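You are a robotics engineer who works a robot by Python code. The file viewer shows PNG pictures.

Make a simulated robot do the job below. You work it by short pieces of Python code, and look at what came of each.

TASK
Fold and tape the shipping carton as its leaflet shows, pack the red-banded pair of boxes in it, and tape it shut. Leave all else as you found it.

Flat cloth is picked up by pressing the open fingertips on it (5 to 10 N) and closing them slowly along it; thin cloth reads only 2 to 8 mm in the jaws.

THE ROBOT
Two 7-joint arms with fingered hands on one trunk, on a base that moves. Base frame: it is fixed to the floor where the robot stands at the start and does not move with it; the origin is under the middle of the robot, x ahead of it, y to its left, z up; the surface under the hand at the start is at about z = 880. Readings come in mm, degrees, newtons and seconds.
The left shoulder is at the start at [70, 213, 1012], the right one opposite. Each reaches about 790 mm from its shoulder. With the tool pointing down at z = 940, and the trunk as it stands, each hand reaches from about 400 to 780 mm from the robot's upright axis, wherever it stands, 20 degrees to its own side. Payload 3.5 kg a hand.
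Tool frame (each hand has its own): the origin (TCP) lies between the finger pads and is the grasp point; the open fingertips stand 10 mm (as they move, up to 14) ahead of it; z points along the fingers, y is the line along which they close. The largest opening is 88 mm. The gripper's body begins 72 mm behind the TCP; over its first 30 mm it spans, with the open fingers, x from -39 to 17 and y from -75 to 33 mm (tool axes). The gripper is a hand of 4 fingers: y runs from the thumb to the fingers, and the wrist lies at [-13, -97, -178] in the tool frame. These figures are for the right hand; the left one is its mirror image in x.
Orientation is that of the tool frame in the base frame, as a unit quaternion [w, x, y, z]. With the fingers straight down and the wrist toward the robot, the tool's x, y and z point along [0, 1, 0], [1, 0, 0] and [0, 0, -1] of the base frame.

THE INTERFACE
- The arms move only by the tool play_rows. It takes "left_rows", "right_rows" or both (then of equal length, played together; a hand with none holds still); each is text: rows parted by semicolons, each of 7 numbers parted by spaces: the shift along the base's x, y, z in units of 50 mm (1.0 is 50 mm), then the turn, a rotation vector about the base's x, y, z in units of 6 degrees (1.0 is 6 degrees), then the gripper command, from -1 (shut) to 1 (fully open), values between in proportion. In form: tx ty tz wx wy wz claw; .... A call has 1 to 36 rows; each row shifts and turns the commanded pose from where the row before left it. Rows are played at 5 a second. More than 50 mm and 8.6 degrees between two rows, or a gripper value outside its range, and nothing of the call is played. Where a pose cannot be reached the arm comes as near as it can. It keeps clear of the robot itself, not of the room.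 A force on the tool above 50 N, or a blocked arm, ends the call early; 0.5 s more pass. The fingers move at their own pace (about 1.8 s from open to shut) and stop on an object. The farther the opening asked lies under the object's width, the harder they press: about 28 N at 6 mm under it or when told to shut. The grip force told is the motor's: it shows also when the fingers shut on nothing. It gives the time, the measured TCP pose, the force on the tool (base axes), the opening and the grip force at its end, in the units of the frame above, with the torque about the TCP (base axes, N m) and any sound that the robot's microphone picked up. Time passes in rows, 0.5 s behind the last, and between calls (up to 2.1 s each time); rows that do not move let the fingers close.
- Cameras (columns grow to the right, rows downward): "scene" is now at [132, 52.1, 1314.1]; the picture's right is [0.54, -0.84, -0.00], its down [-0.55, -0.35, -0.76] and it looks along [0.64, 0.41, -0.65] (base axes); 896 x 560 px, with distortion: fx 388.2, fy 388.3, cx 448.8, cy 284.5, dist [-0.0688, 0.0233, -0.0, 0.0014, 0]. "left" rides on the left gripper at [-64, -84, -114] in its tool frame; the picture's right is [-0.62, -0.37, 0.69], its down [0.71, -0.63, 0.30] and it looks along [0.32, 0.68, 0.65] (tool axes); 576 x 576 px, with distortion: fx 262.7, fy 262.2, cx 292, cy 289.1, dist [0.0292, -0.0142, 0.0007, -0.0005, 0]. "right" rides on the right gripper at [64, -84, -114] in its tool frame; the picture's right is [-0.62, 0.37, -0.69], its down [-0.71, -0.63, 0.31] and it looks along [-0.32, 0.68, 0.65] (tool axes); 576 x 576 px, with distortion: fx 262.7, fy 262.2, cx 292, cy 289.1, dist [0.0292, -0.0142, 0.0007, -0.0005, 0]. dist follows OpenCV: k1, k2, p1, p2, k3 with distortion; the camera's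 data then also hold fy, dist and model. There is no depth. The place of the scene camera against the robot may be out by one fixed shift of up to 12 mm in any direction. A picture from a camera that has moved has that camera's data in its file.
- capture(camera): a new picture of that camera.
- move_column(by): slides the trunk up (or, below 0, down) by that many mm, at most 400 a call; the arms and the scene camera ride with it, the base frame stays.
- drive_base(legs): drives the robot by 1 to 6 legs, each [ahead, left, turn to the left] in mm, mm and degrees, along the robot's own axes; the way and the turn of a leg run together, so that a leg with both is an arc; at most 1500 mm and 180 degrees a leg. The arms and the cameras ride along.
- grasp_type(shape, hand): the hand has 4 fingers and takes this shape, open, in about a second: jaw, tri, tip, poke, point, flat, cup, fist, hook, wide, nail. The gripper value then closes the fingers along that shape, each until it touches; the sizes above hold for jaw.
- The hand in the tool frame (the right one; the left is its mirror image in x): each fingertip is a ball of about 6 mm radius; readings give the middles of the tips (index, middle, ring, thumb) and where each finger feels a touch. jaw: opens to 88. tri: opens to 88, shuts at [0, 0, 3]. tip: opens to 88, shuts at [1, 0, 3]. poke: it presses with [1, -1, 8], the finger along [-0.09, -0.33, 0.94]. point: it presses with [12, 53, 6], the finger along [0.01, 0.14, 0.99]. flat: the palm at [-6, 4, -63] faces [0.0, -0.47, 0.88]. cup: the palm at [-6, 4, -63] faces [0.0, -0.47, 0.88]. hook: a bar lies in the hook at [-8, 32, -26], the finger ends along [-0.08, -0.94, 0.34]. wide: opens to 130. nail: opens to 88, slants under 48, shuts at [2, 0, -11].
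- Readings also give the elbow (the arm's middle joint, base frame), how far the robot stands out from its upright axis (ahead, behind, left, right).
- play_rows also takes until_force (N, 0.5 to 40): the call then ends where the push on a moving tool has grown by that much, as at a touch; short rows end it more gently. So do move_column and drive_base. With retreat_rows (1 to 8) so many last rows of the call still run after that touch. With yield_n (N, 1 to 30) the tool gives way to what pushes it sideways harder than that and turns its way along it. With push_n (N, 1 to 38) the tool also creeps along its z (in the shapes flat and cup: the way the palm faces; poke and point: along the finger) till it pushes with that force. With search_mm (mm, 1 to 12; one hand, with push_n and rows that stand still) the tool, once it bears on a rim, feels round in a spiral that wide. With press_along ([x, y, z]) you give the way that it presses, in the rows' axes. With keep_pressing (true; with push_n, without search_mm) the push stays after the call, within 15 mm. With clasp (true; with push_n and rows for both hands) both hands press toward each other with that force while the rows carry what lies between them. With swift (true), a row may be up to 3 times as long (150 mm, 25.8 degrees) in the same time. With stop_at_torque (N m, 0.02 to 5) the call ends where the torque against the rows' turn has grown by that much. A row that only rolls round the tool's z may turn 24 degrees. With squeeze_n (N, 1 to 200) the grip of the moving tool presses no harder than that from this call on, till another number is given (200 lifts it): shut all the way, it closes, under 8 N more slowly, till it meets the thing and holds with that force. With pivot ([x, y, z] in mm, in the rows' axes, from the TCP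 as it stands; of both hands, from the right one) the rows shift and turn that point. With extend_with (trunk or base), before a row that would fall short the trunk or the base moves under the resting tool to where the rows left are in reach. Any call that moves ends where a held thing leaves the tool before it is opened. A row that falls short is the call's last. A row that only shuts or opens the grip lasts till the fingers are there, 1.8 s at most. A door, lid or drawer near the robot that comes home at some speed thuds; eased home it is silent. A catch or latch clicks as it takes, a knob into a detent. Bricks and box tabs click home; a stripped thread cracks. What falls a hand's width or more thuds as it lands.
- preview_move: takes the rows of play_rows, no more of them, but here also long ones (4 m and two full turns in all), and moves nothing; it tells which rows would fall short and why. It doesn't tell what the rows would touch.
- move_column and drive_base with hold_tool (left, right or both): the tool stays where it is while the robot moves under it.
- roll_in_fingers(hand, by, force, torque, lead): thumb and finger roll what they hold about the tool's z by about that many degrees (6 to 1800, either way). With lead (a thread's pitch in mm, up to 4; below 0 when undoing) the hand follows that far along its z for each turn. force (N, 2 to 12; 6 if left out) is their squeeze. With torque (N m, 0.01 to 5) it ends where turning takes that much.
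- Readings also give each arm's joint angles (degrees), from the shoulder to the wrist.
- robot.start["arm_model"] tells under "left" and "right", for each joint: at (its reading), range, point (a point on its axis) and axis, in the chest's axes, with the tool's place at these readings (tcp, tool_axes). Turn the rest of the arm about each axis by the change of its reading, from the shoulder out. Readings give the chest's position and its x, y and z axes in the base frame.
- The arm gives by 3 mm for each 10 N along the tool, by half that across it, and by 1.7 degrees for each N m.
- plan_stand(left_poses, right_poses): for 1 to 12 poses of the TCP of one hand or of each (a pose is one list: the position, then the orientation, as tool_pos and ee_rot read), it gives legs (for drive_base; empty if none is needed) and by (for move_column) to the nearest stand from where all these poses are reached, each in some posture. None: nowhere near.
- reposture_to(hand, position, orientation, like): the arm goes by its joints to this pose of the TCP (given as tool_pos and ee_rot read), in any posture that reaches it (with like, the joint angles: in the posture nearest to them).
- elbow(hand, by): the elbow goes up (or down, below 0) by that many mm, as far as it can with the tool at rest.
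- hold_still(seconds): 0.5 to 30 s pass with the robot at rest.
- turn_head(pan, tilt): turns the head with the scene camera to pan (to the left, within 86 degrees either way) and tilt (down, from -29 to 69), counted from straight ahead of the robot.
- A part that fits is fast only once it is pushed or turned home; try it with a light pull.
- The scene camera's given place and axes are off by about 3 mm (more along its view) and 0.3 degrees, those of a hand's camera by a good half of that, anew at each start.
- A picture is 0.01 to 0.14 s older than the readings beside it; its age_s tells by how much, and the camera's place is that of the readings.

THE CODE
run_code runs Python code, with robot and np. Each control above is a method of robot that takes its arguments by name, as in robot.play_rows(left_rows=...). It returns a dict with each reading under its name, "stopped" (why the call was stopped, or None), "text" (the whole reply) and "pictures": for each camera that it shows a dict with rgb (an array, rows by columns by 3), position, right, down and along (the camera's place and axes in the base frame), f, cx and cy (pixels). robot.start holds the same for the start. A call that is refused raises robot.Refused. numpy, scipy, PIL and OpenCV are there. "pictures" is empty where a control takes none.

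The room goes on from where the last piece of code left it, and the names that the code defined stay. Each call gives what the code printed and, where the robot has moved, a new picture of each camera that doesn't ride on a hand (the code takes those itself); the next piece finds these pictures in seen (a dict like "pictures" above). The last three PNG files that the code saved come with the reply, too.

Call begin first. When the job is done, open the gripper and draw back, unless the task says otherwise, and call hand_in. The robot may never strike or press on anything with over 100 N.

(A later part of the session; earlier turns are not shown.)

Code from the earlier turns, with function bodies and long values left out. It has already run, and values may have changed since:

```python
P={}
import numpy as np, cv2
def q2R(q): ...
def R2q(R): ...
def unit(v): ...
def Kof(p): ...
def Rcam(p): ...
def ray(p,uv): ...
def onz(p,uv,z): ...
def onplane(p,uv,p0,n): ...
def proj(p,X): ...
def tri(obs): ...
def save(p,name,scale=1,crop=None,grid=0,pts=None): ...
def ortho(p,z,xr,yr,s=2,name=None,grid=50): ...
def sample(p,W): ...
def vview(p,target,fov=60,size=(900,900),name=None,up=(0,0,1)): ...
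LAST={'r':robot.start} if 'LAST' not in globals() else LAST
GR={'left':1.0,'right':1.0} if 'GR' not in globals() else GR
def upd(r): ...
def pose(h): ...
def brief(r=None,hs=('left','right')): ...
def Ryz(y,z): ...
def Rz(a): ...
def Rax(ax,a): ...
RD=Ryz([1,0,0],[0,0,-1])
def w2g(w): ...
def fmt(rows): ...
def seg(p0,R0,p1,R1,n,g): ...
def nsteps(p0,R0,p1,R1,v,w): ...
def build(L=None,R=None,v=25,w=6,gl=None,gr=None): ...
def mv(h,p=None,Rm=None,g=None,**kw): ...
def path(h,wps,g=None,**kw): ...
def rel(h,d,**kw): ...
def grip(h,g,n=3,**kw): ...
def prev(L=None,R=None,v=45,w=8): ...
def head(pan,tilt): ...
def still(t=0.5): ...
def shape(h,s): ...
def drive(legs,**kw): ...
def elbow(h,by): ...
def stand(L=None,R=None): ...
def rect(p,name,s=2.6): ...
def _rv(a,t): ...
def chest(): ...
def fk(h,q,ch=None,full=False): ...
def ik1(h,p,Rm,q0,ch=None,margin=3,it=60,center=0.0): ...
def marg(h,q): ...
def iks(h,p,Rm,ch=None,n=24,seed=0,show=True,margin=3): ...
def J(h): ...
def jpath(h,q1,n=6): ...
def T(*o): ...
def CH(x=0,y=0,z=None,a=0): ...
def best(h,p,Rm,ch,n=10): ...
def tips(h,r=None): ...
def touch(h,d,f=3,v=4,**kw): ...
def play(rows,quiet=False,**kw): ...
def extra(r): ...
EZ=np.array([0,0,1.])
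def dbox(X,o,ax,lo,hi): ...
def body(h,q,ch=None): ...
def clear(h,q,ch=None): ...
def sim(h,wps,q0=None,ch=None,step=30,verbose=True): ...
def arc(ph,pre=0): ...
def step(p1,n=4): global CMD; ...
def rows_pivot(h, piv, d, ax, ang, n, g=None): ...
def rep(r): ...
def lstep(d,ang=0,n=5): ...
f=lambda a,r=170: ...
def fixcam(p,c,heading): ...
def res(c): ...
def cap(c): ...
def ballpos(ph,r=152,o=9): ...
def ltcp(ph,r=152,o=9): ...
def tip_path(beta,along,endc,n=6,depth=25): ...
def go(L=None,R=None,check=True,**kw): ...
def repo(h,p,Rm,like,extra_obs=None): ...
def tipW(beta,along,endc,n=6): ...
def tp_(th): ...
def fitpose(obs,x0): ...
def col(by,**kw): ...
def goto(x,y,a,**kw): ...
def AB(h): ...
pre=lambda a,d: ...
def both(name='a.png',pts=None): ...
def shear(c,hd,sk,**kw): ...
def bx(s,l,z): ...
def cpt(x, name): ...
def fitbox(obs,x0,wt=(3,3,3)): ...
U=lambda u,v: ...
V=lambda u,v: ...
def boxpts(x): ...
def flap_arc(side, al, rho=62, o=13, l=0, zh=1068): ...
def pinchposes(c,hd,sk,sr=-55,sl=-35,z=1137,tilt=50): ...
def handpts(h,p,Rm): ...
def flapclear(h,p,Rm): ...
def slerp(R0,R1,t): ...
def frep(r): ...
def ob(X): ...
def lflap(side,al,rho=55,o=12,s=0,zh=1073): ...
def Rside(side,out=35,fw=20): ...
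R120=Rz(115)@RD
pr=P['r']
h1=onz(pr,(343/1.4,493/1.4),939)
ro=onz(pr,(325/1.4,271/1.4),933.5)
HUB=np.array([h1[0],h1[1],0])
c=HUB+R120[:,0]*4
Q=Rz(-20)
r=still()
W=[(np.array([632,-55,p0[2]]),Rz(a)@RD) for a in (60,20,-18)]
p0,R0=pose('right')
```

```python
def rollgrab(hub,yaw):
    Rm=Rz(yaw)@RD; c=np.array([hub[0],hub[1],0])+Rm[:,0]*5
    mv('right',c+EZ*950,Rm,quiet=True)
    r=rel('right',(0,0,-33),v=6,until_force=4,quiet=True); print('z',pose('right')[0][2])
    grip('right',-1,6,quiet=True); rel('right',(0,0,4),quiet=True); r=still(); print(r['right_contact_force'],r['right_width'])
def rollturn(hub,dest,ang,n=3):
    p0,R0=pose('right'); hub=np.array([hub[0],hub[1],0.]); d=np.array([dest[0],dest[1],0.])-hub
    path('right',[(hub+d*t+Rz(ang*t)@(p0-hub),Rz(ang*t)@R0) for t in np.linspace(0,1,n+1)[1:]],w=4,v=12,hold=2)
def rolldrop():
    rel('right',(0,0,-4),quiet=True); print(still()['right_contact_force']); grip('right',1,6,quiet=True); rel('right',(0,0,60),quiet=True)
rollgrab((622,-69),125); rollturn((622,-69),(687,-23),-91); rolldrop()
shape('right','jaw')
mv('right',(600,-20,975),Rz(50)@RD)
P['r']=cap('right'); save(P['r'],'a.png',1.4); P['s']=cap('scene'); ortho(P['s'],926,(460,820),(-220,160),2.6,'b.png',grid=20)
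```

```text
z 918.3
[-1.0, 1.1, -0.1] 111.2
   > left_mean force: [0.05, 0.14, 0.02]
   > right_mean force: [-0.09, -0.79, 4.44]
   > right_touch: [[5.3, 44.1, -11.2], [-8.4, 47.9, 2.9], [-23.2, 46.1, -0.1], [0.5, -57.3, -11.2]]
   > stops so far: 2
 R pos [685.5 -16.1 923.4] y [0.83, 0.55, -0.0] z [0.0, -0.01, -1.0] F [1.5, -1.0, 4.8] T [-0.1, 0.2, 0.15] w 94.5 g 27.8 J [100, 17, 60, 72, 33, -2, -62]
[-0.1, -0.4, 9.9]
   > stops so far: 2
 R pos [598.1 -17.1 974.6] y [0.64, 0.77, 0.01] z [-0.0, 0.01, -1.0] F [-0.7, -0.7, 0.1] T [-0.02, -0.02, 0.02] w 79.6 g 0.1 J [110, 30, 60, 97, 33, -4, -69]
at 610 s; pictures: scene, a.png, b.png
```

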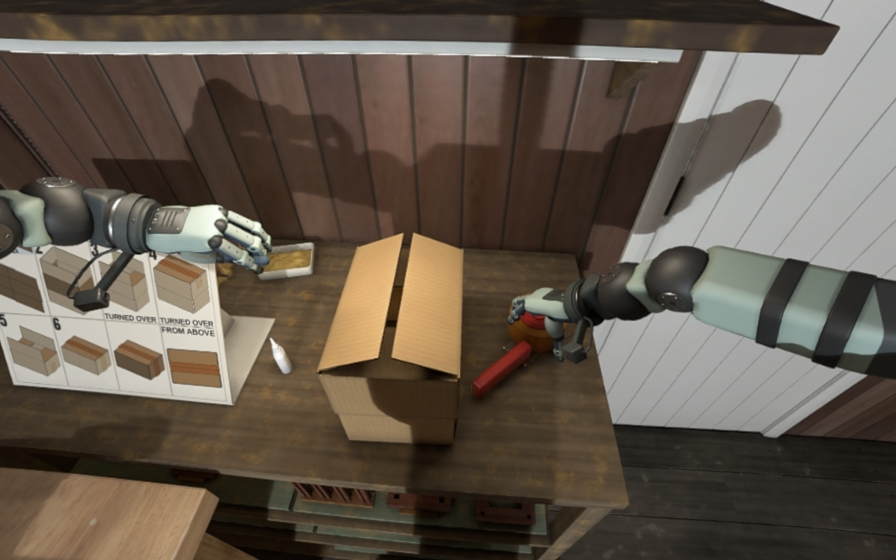

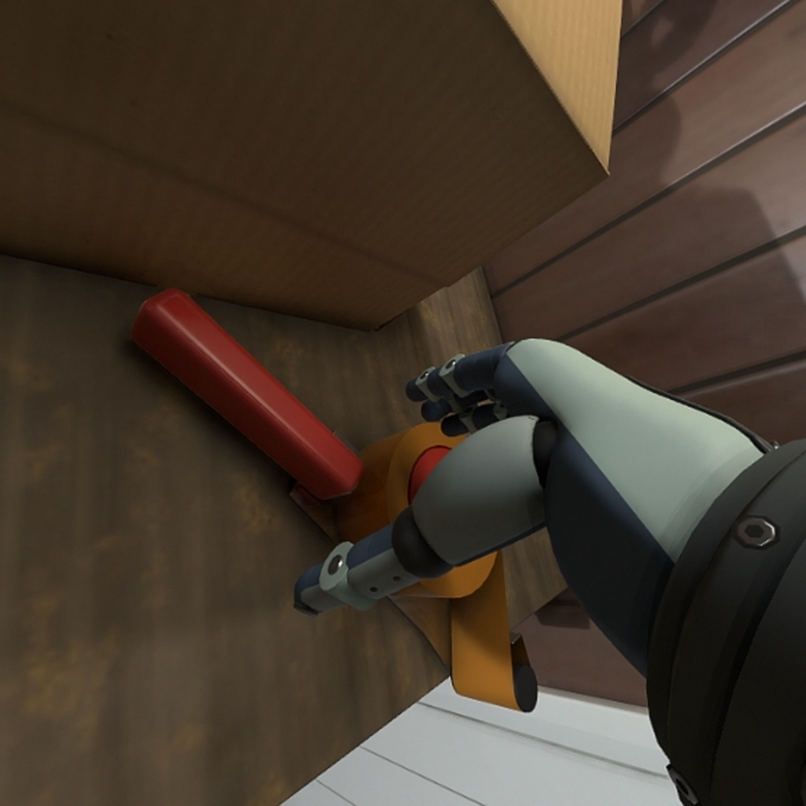

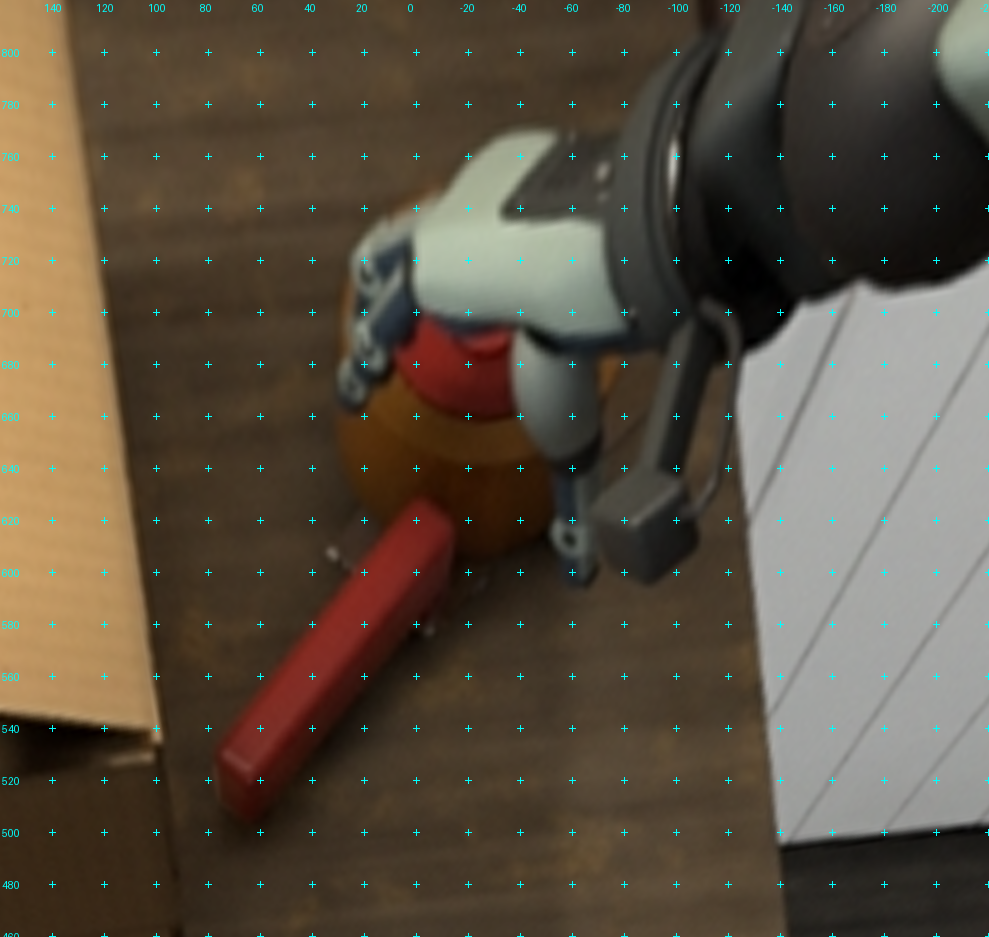

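```python
pr=P['r']; k=1.4
e=onz(pr,(166/k,300/k),925); ro=onz(pr,(343/k,468/k),925); rl=onz(pr,(526/k,688/k),933.5); print(e,ro,rl)
uh=unit(e-ro); vh=np.cross(uh,EZ); print(np.degrees(np.arctan2(uh[1],uh[0])),(ro-rl)@uh,(ro-rl)@vh,(e-rl)@uh)
Rh=Ryz(vh,-EZ); gp=np.array([ro[0],ro[1],0])+uh*43; print(gp)
mv('right',gp+EZ*950,Rh,g=w2g(56),hold=2,quiet=True)
r=rel('right',(0,0,-64),v=6,until_force=3,quiet=True); print(pose('right')[0],tips('right')[:,2])
rel('right',(0,0,1),quiet=True)
P['r']=cap('right'); save(P['r'],'a.png',1.4)
grip('right',-1,8); print(LAST['r']['right_fingertips'])
P['r']=cap('right'); save(P['r'],'b.png',1.4)
```

```text
[524.5  66.8 925. ] [611.2  -5.2 925. ] [ 732.9 -141.9  933.5]
140.31189230920924 180.92950620410696 27.480644406056886 293.61121275573555
[578.1  22.3   0. ]
   > right_touch: [-, [-6.3, 33.0, 9.4], -, -]
   > stops so far: 2
   > stopped in row 11 (right hand): the force on the tool changed by as much as was asked; the commanded pose now lies on the row's line, as far along as the tool got
[580.4  22.5 889.5] [885.8 886.1 889.5 887.4]
   > left_mean force: [0.1, 0.04, -0.07]
   > right_mean force: [0.19, 0.04, -0.11]
   > right_touch: [[5.6, 12.7, -11.1], [-9.0, 14.7, -10.3], [-23.6, 15.4, -10.8], [-0.1, -7.7, -14.4]]
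   > stops so far: 2
 R pos [581.2  20.5 890.2] y [0.64, 0.77, -0.0] z [0.0, -0.0, -1.0] F [1.2, -0.6, -0.4] T [0.02, 0.03, -0.03] w 9.7 g 27.6 J [100, 23, 58, 95, 27, 7, -69]
[[4.9, 6.1, 1.3], [-7.9, 3.4, 0.4], [-22.9, 10.0, -1.3], [-0.7, -4.4, -0.2]]
at 621 s; pictures: scene, a.png, b.png
```

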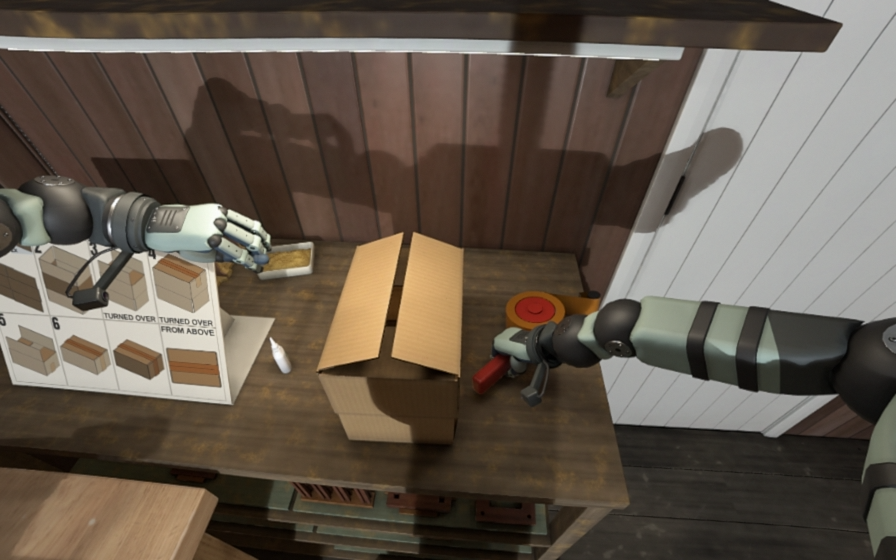

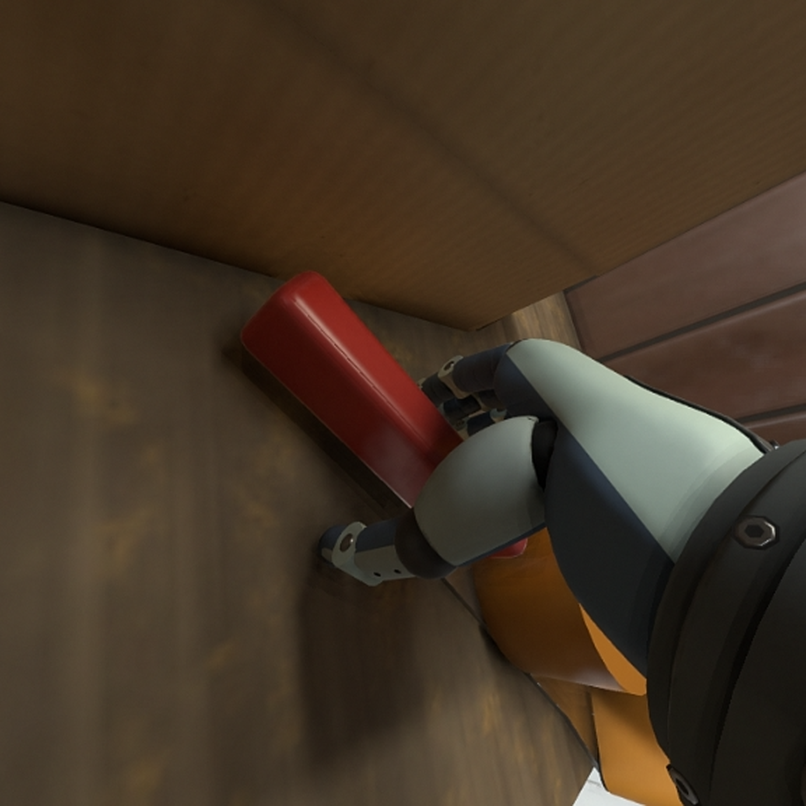

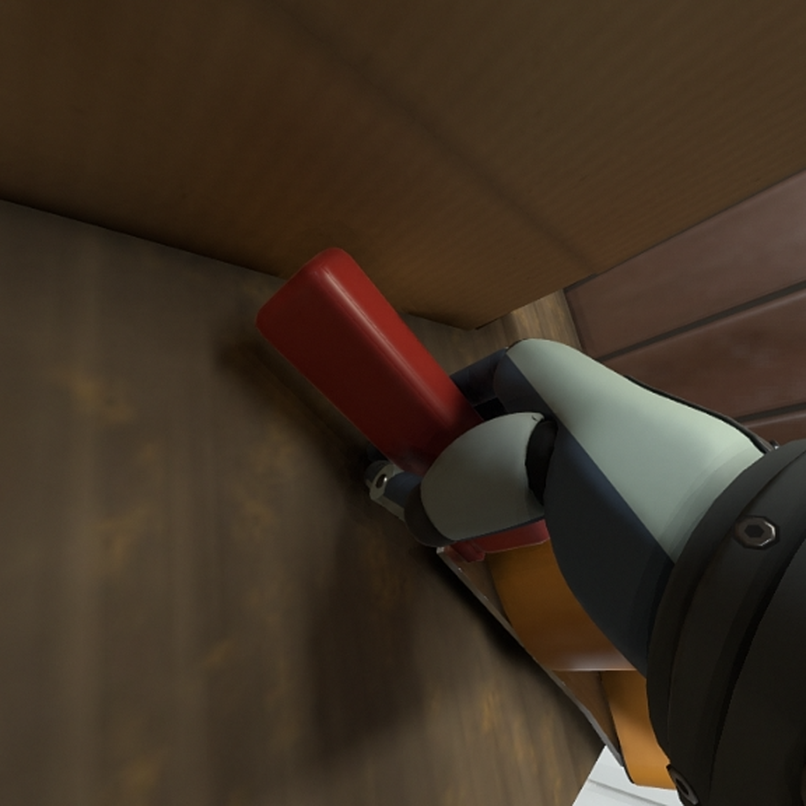

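```python
for dz in (10,15,20,25):
    r=rel('right',(0,0,dz),v=5,hold=3,quiet=True); R_=pose('right')[1]
    print(r['right_tool_pos'],np.array(r['right_mean force'])@R_,np.round(np.array(r['right_wrist_torque'])@R_,2).tolist(),r['right_width'],r.get('right_touch'))
P['r']=cap('right'); save(P['r'],'b.png',1.4); P['s']=cap('scene'); save(P['s'],'a.png',4,(450,230,680,420))
```

```text
[580.4, 20.1, 899.8] [ 0.5 -0.   2.8] [0.02, 0.2, -0.01] 9.8 [[5.7, 12.5, -11.8], [-8.7, 13.5, -8.9], [-22.8, 14.2, -9.5], [-0.1, -7.8, -13.5]]
[580.2, 19.0, 914.4] [-0.2 -0.3  3.7] [0.12, 0.36, -0.02] 9.3 [[6.3, 14.1, -12.8], [-9.3, 12.5, -9.9], [-24.1, 14.0, -8.4], [0.1, -7.0, -13.0]]
[580.4, 19.4, 936.2] [0.  0.2 3.7] [0.12, 0.28, -0.05] 8.6 [[6.1, 12.4, -15.7], [-8.7, 13.1, -11.6], [-24.1, 13.0, -8.1], [0.3, -5.9, -11.9]]
[580.3, 21.8, 960.1] [-0.1  0.3  2.9] [0.08, 0.14, -0.04] 4.9 [[6.2, 13.9, -23.0], [-13.7, 14.8, -14.3], [-25.5, 13.4, -10.0], [0.3, -8.1, -17.1]]
at 627 s; pictures: scene, b.png, a.png
```

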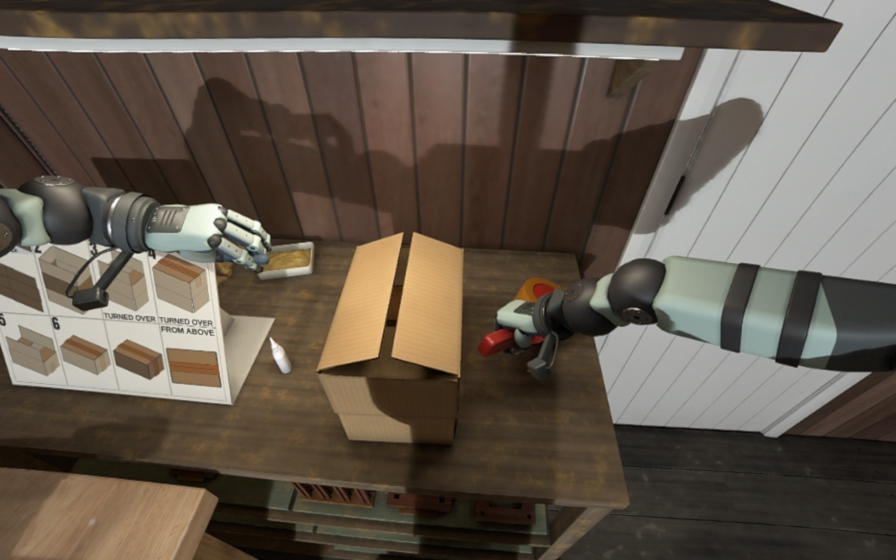

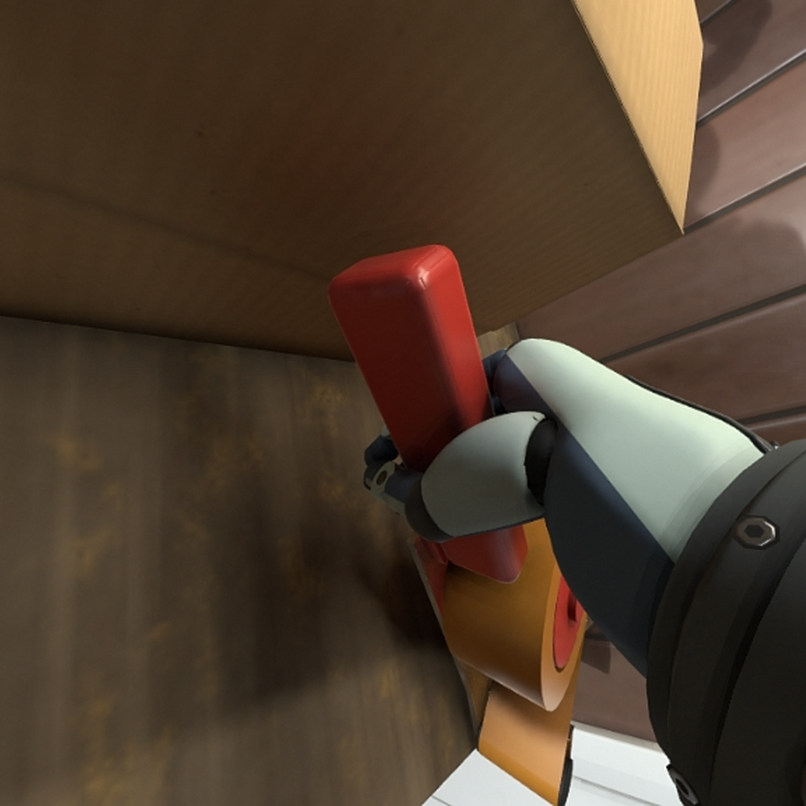

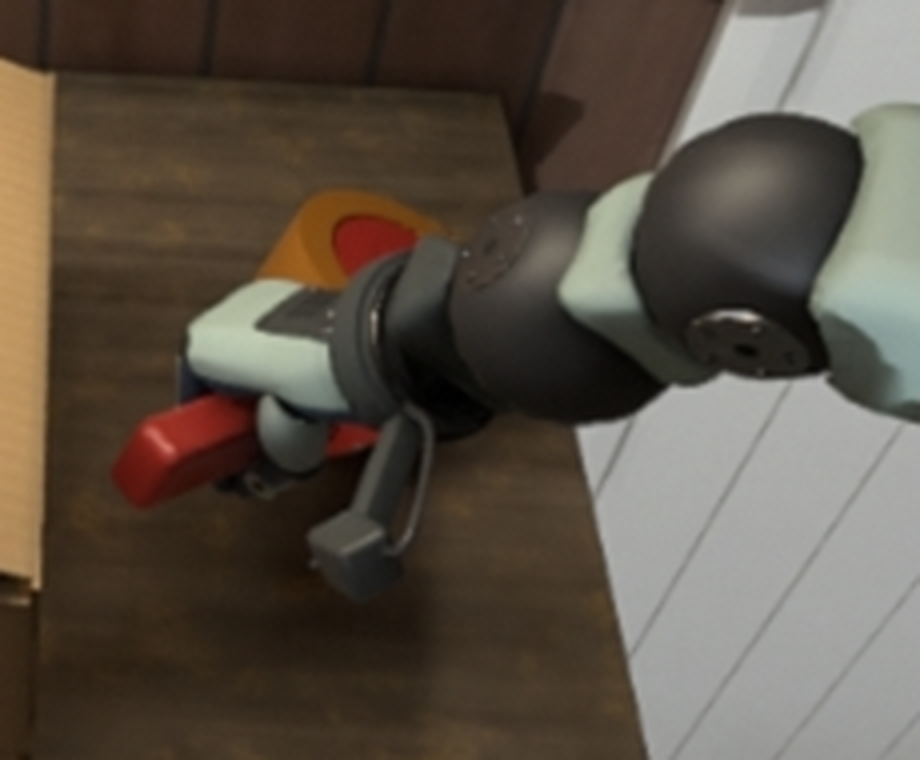

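```python
import inspect,time
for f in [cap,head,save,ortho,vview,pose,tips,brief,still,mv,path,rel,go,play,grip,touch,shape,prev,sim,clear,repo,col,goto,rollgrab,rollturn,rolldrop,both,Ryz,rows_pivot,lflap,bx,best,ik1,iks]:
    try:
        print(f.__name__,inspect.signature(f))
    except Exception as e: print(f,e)
r=still()
print(r['text'] if isinstance(r,dict) else r)
P['s']=cap('scene'); P['r']=cap('right')
save(P['s'],'s.png',scale=1.4); save(P['r'],'r.png',scale=1.4)
```

```text
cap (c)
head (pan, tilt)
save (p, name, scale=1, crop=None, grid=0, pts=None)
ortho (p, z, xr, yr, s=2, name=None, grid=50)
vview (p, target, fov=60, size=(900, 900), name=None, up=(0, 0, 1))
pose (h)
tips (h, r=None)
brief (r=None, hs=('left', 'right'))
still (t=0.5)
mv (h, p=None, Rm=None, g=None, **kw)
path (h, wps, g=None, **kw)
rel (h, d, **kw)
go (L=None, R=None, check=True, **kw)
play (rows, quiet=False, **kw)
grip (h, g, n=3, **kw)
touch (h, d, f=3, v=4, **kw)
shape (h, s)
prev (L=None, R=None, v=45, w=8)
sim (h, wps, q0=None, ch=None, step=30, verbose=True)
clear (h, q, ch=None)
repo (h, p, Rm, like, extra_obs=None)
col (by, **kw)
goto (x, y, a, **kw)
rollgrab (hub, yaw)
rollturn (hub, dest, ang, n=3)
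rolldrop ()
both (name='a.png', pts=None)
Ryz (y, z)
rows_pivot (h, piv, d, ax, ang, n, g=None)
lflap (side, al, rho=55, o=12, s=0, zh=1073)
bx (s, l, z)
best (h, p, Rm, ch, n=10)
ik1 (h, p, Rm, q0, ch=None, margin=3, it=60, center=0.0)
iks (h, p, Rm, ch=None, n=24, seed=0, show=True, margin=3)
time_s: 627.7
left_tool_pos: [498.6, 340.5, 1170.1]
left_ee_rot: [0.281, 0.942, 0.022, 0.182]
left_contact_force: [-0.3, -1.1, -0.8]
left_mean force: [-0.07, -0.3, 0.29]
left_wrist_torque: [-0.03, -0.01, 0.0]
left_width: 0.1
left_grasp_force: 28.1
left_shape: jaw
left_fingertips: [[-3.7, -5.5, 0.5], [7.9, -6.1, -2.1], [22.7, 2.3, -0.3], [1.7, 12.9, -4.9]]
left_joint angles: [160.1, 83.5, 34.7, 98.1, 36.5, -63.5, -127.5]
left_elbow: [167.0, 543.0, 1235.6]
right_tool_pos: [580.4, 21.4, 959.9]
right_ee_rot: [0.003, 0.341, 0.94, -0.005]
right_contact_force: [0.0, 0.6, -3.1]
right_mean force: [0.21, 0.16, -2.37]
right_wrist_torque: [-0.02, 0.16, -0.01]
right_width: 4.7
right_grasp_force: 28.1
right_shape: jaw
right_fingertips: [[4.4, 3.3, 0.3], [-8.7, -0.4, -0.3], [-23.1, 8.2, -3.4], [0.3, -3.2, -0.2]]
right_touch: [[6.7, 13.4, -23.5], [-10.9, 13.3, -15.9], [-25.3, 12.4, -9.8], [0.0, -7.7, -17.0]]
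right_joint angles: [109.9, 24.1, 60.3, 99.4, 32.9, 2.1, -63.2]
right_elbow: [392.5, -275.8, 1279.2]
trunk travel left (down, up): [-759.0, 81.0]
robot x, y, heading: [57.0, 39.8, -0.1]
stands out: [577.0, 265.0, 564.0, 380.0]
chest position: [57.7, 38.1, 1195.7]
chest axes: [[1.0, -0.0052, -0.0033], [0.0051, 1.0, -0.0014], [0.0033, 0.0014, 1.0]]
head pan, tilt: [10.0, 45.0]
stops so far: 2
at 628 s; pictures: scene, s.png, r.png
```

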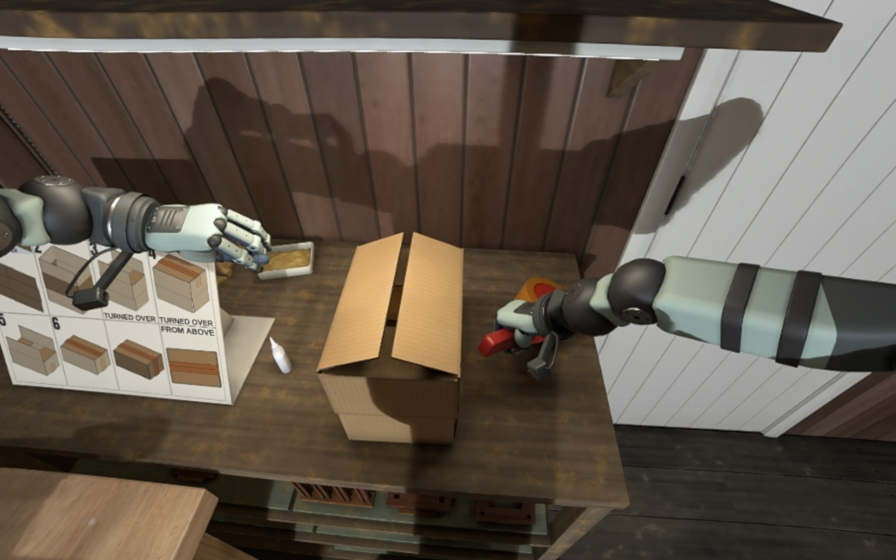

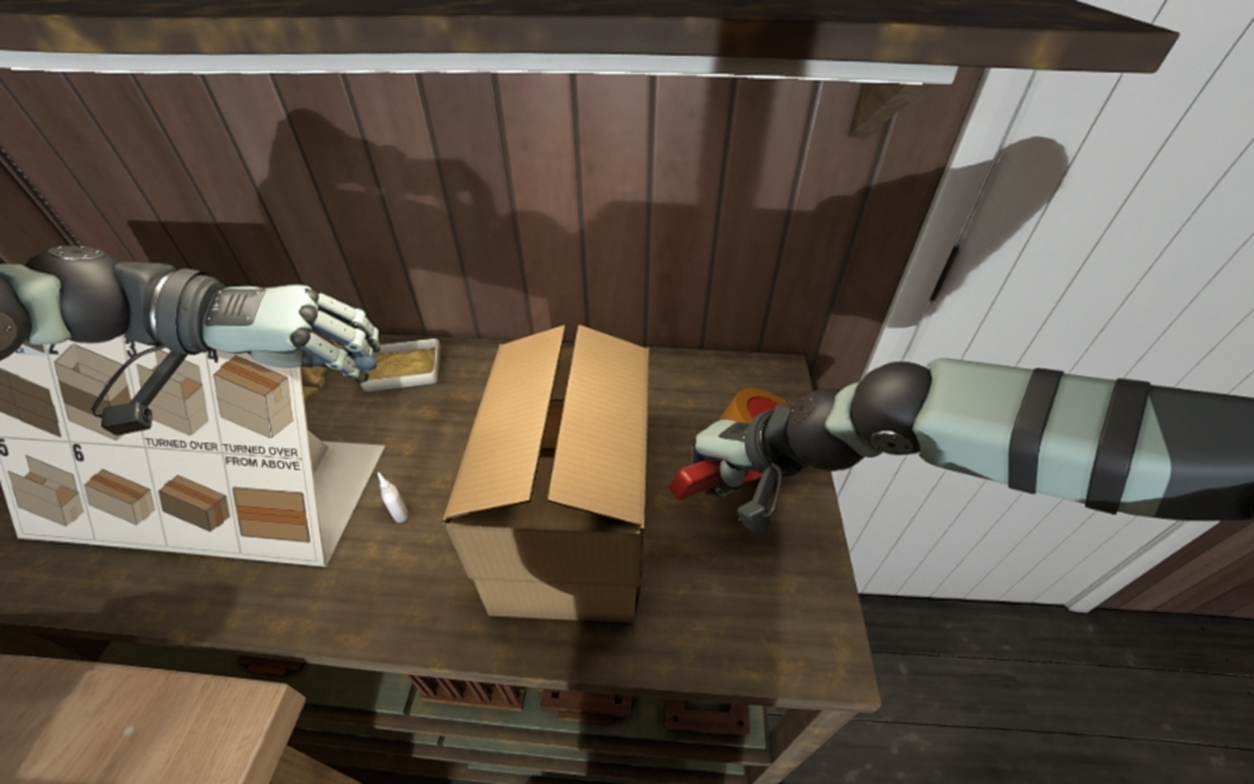

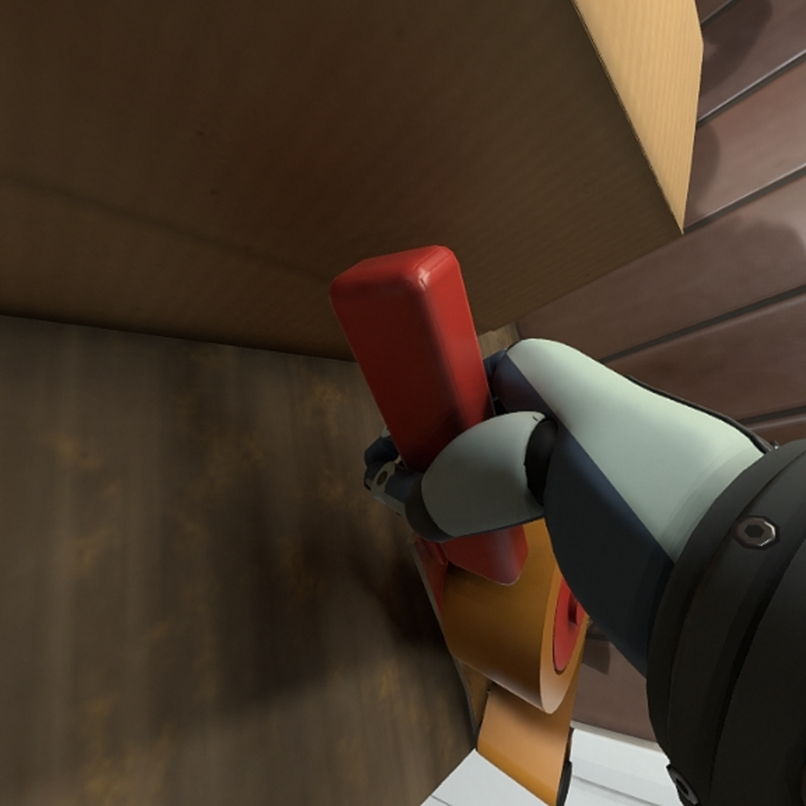

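```python
uh=np.array([np.cos(np.radians(140)),np.sin(np.radians(140)),0])
r=rel('right',uh*14+np.array([0,0,-60]),v=5,until_force=6)
r=still(); brief(r,('right',)); print(r['right_touch'])
P['r']=cap('right'); save(P['r'],'r.png',scale=1.4)
```

```text
> right_touch: [[6.3, 14.1, -21.8], -, -, [-0.1, -6.2, -16.2]]
   > stops so far: 2
 R pos [569.4  28.6 900.2] y [0.64, 0.77, -0.01] z [0.0, -0.01, -1.0] F [1.2, -0.9, -1.6] T [-0.21, 0.06, -0.01] w 3.2 g 28.2 J [102, 22, 58, 98, 29, 9, -66]
 R pos [569.3  28.8 900.3] y [0.64, 0.77, -0.01] z [0.0, -0.01, -1.0] F [-0.4, -0.2, -1.7] T [-0.16, 0.07, -0.02] w 3.2 g 27.8 J [102, 22, 58, 98, 28, 9, -66]
[[7.2, 13.8, -21.6], None, None, [0.1, -6.9, -16.8]]
at 631 s; pictures: scene, r.png
```

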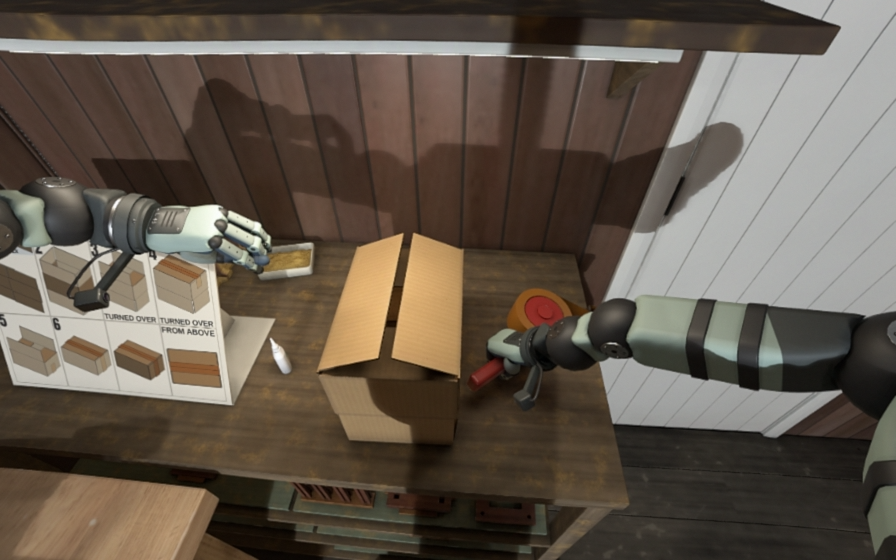

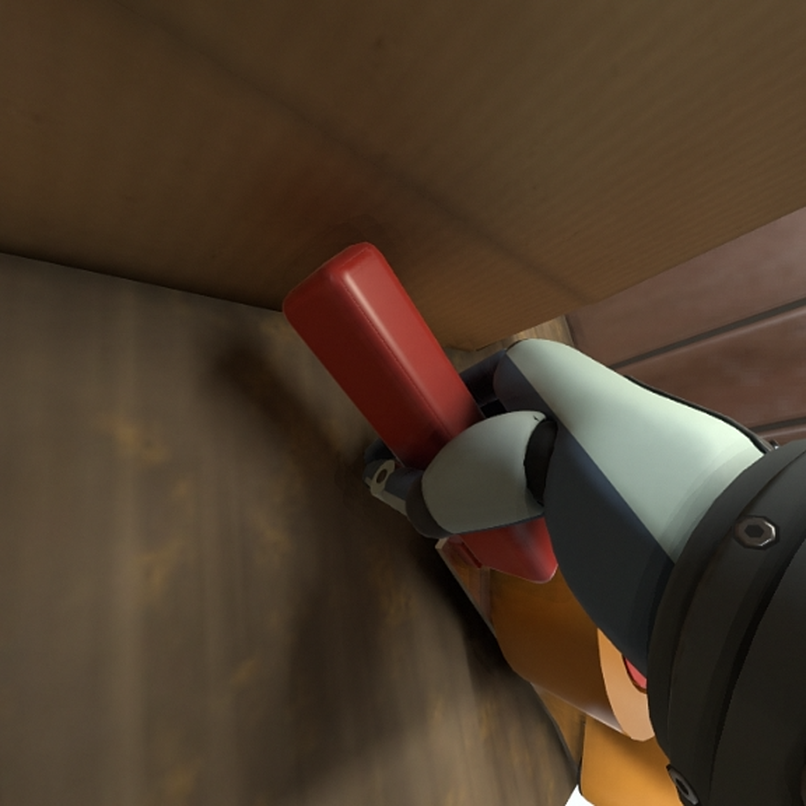

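```python
r=rel('right',uh*2+np.array([0,0,-9]),v=3,until_force=5)
p0,R0=pose('right')
rows=';'.join('0 0 0 0 0 0 %.3f'%g for g in np.linspace(-0.85,0.2,10))
r=upd(robot.play_rows(right_rows=rows)); GR['right']=0.2; extra(r); brief(r,('right',))
rel('right',(0,0,70),quiet=True)
mv('right',np.array([560,-60,1010.]),Rz(0)@RD,quiet=True)
P['r']=cap('right'); save(P['r'],'r.png',scale=1.4); brief(still(),('right',))
```

```text
> right_touch: [[7.4, 13.3, -21.6], -, -, [0.2, -6.8, -16.7]]
   > stops so far: 2
 R pos [567.9  30.5 892.6] y [0.64, 0.77, -0.01] z [0.0, -0.01, -1.0] F [-0.6, 0.6, -1.5] T [-0.18, 0.04, -0.02] w 2.8 g 27.6 J [101, 22, 58, 98, 28, 10, -66]
   > left_mean force: [0.06, -0.07, 0.03]
   > right_mean force: [-0.02, -0.07, -0.62]
   > stops so far: 2
 R pos [568.1  30.3 892.8] y [0.64, 0.77, -0.0] z [0.0, -0.0, -1.0] F [0.1, -1.0, -0.6] T [-0.03, 0.01, 0.0] w 51.1 g 0.0 J [101, 22, 58, 98, 27, 10, -67]
 R pos [ 562.5  -60.4 1011.4] y [1.0, 0.0, -0.0] z [-0.0, 0.0, -1.0] F [-0.4, 0.8, 0.3] T [0.02, 0.03, -0.01] w 51.9 g 0.0 J [120, 24, 63, 114, 65, 17, -3]
at 640 s; pictures: scene, r.png
```

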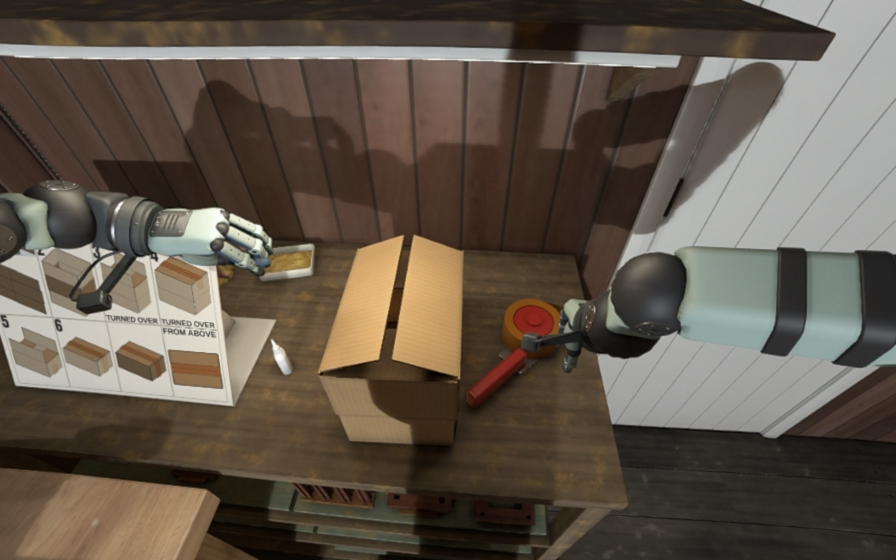

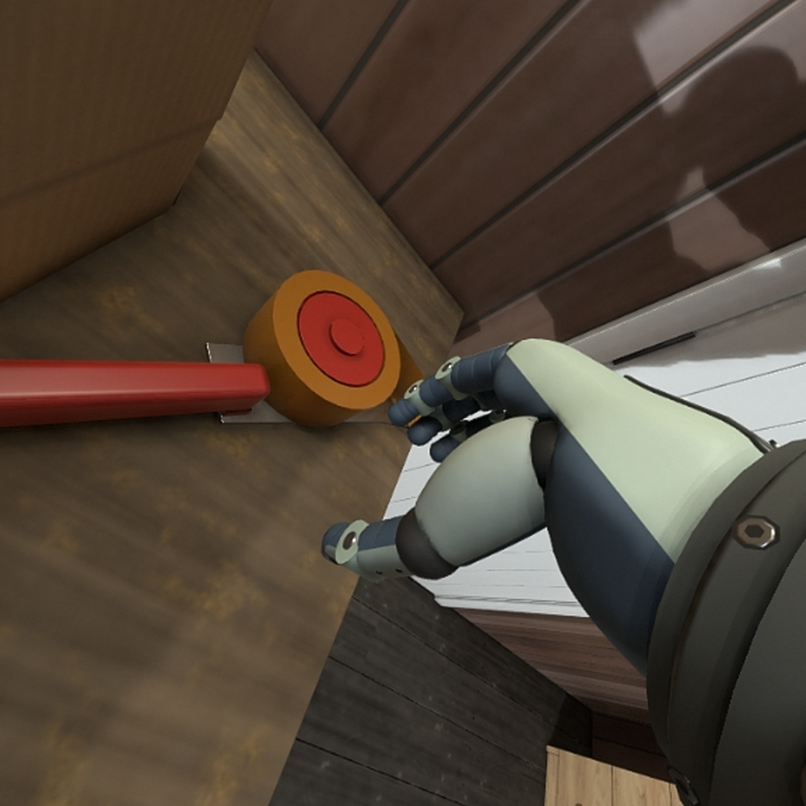

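```python
mv('right',np.array([720,-200,1000.]),Rz(0)@RD,quiet=True)
P['r']=cap('right'); save(P['r'],'r.png',scale=1.4); brief(still(),('right',))
ortho(P['r'],932,(480,800),(-190,90),s=3,name='o.png',grid=20)
vview(P['r'],np.array([700,-110,905.]),fov=50,size=(900,900),name='v.png',up=(1,0,0))
```

```text
R pos [ 716.3 -199.5  999.6] y [1.0, -0.01, 0.0] z [0.0, 0.0, -1.0] F [0.3, 0.0, 0.6] T [-0.01, -0.04, 0.0] w 51.9 g 0.0 J [112, 31, 54, 73, 45, 1, -44]
at 643 s; pictures: scene, r.png, o.png, v.png
```

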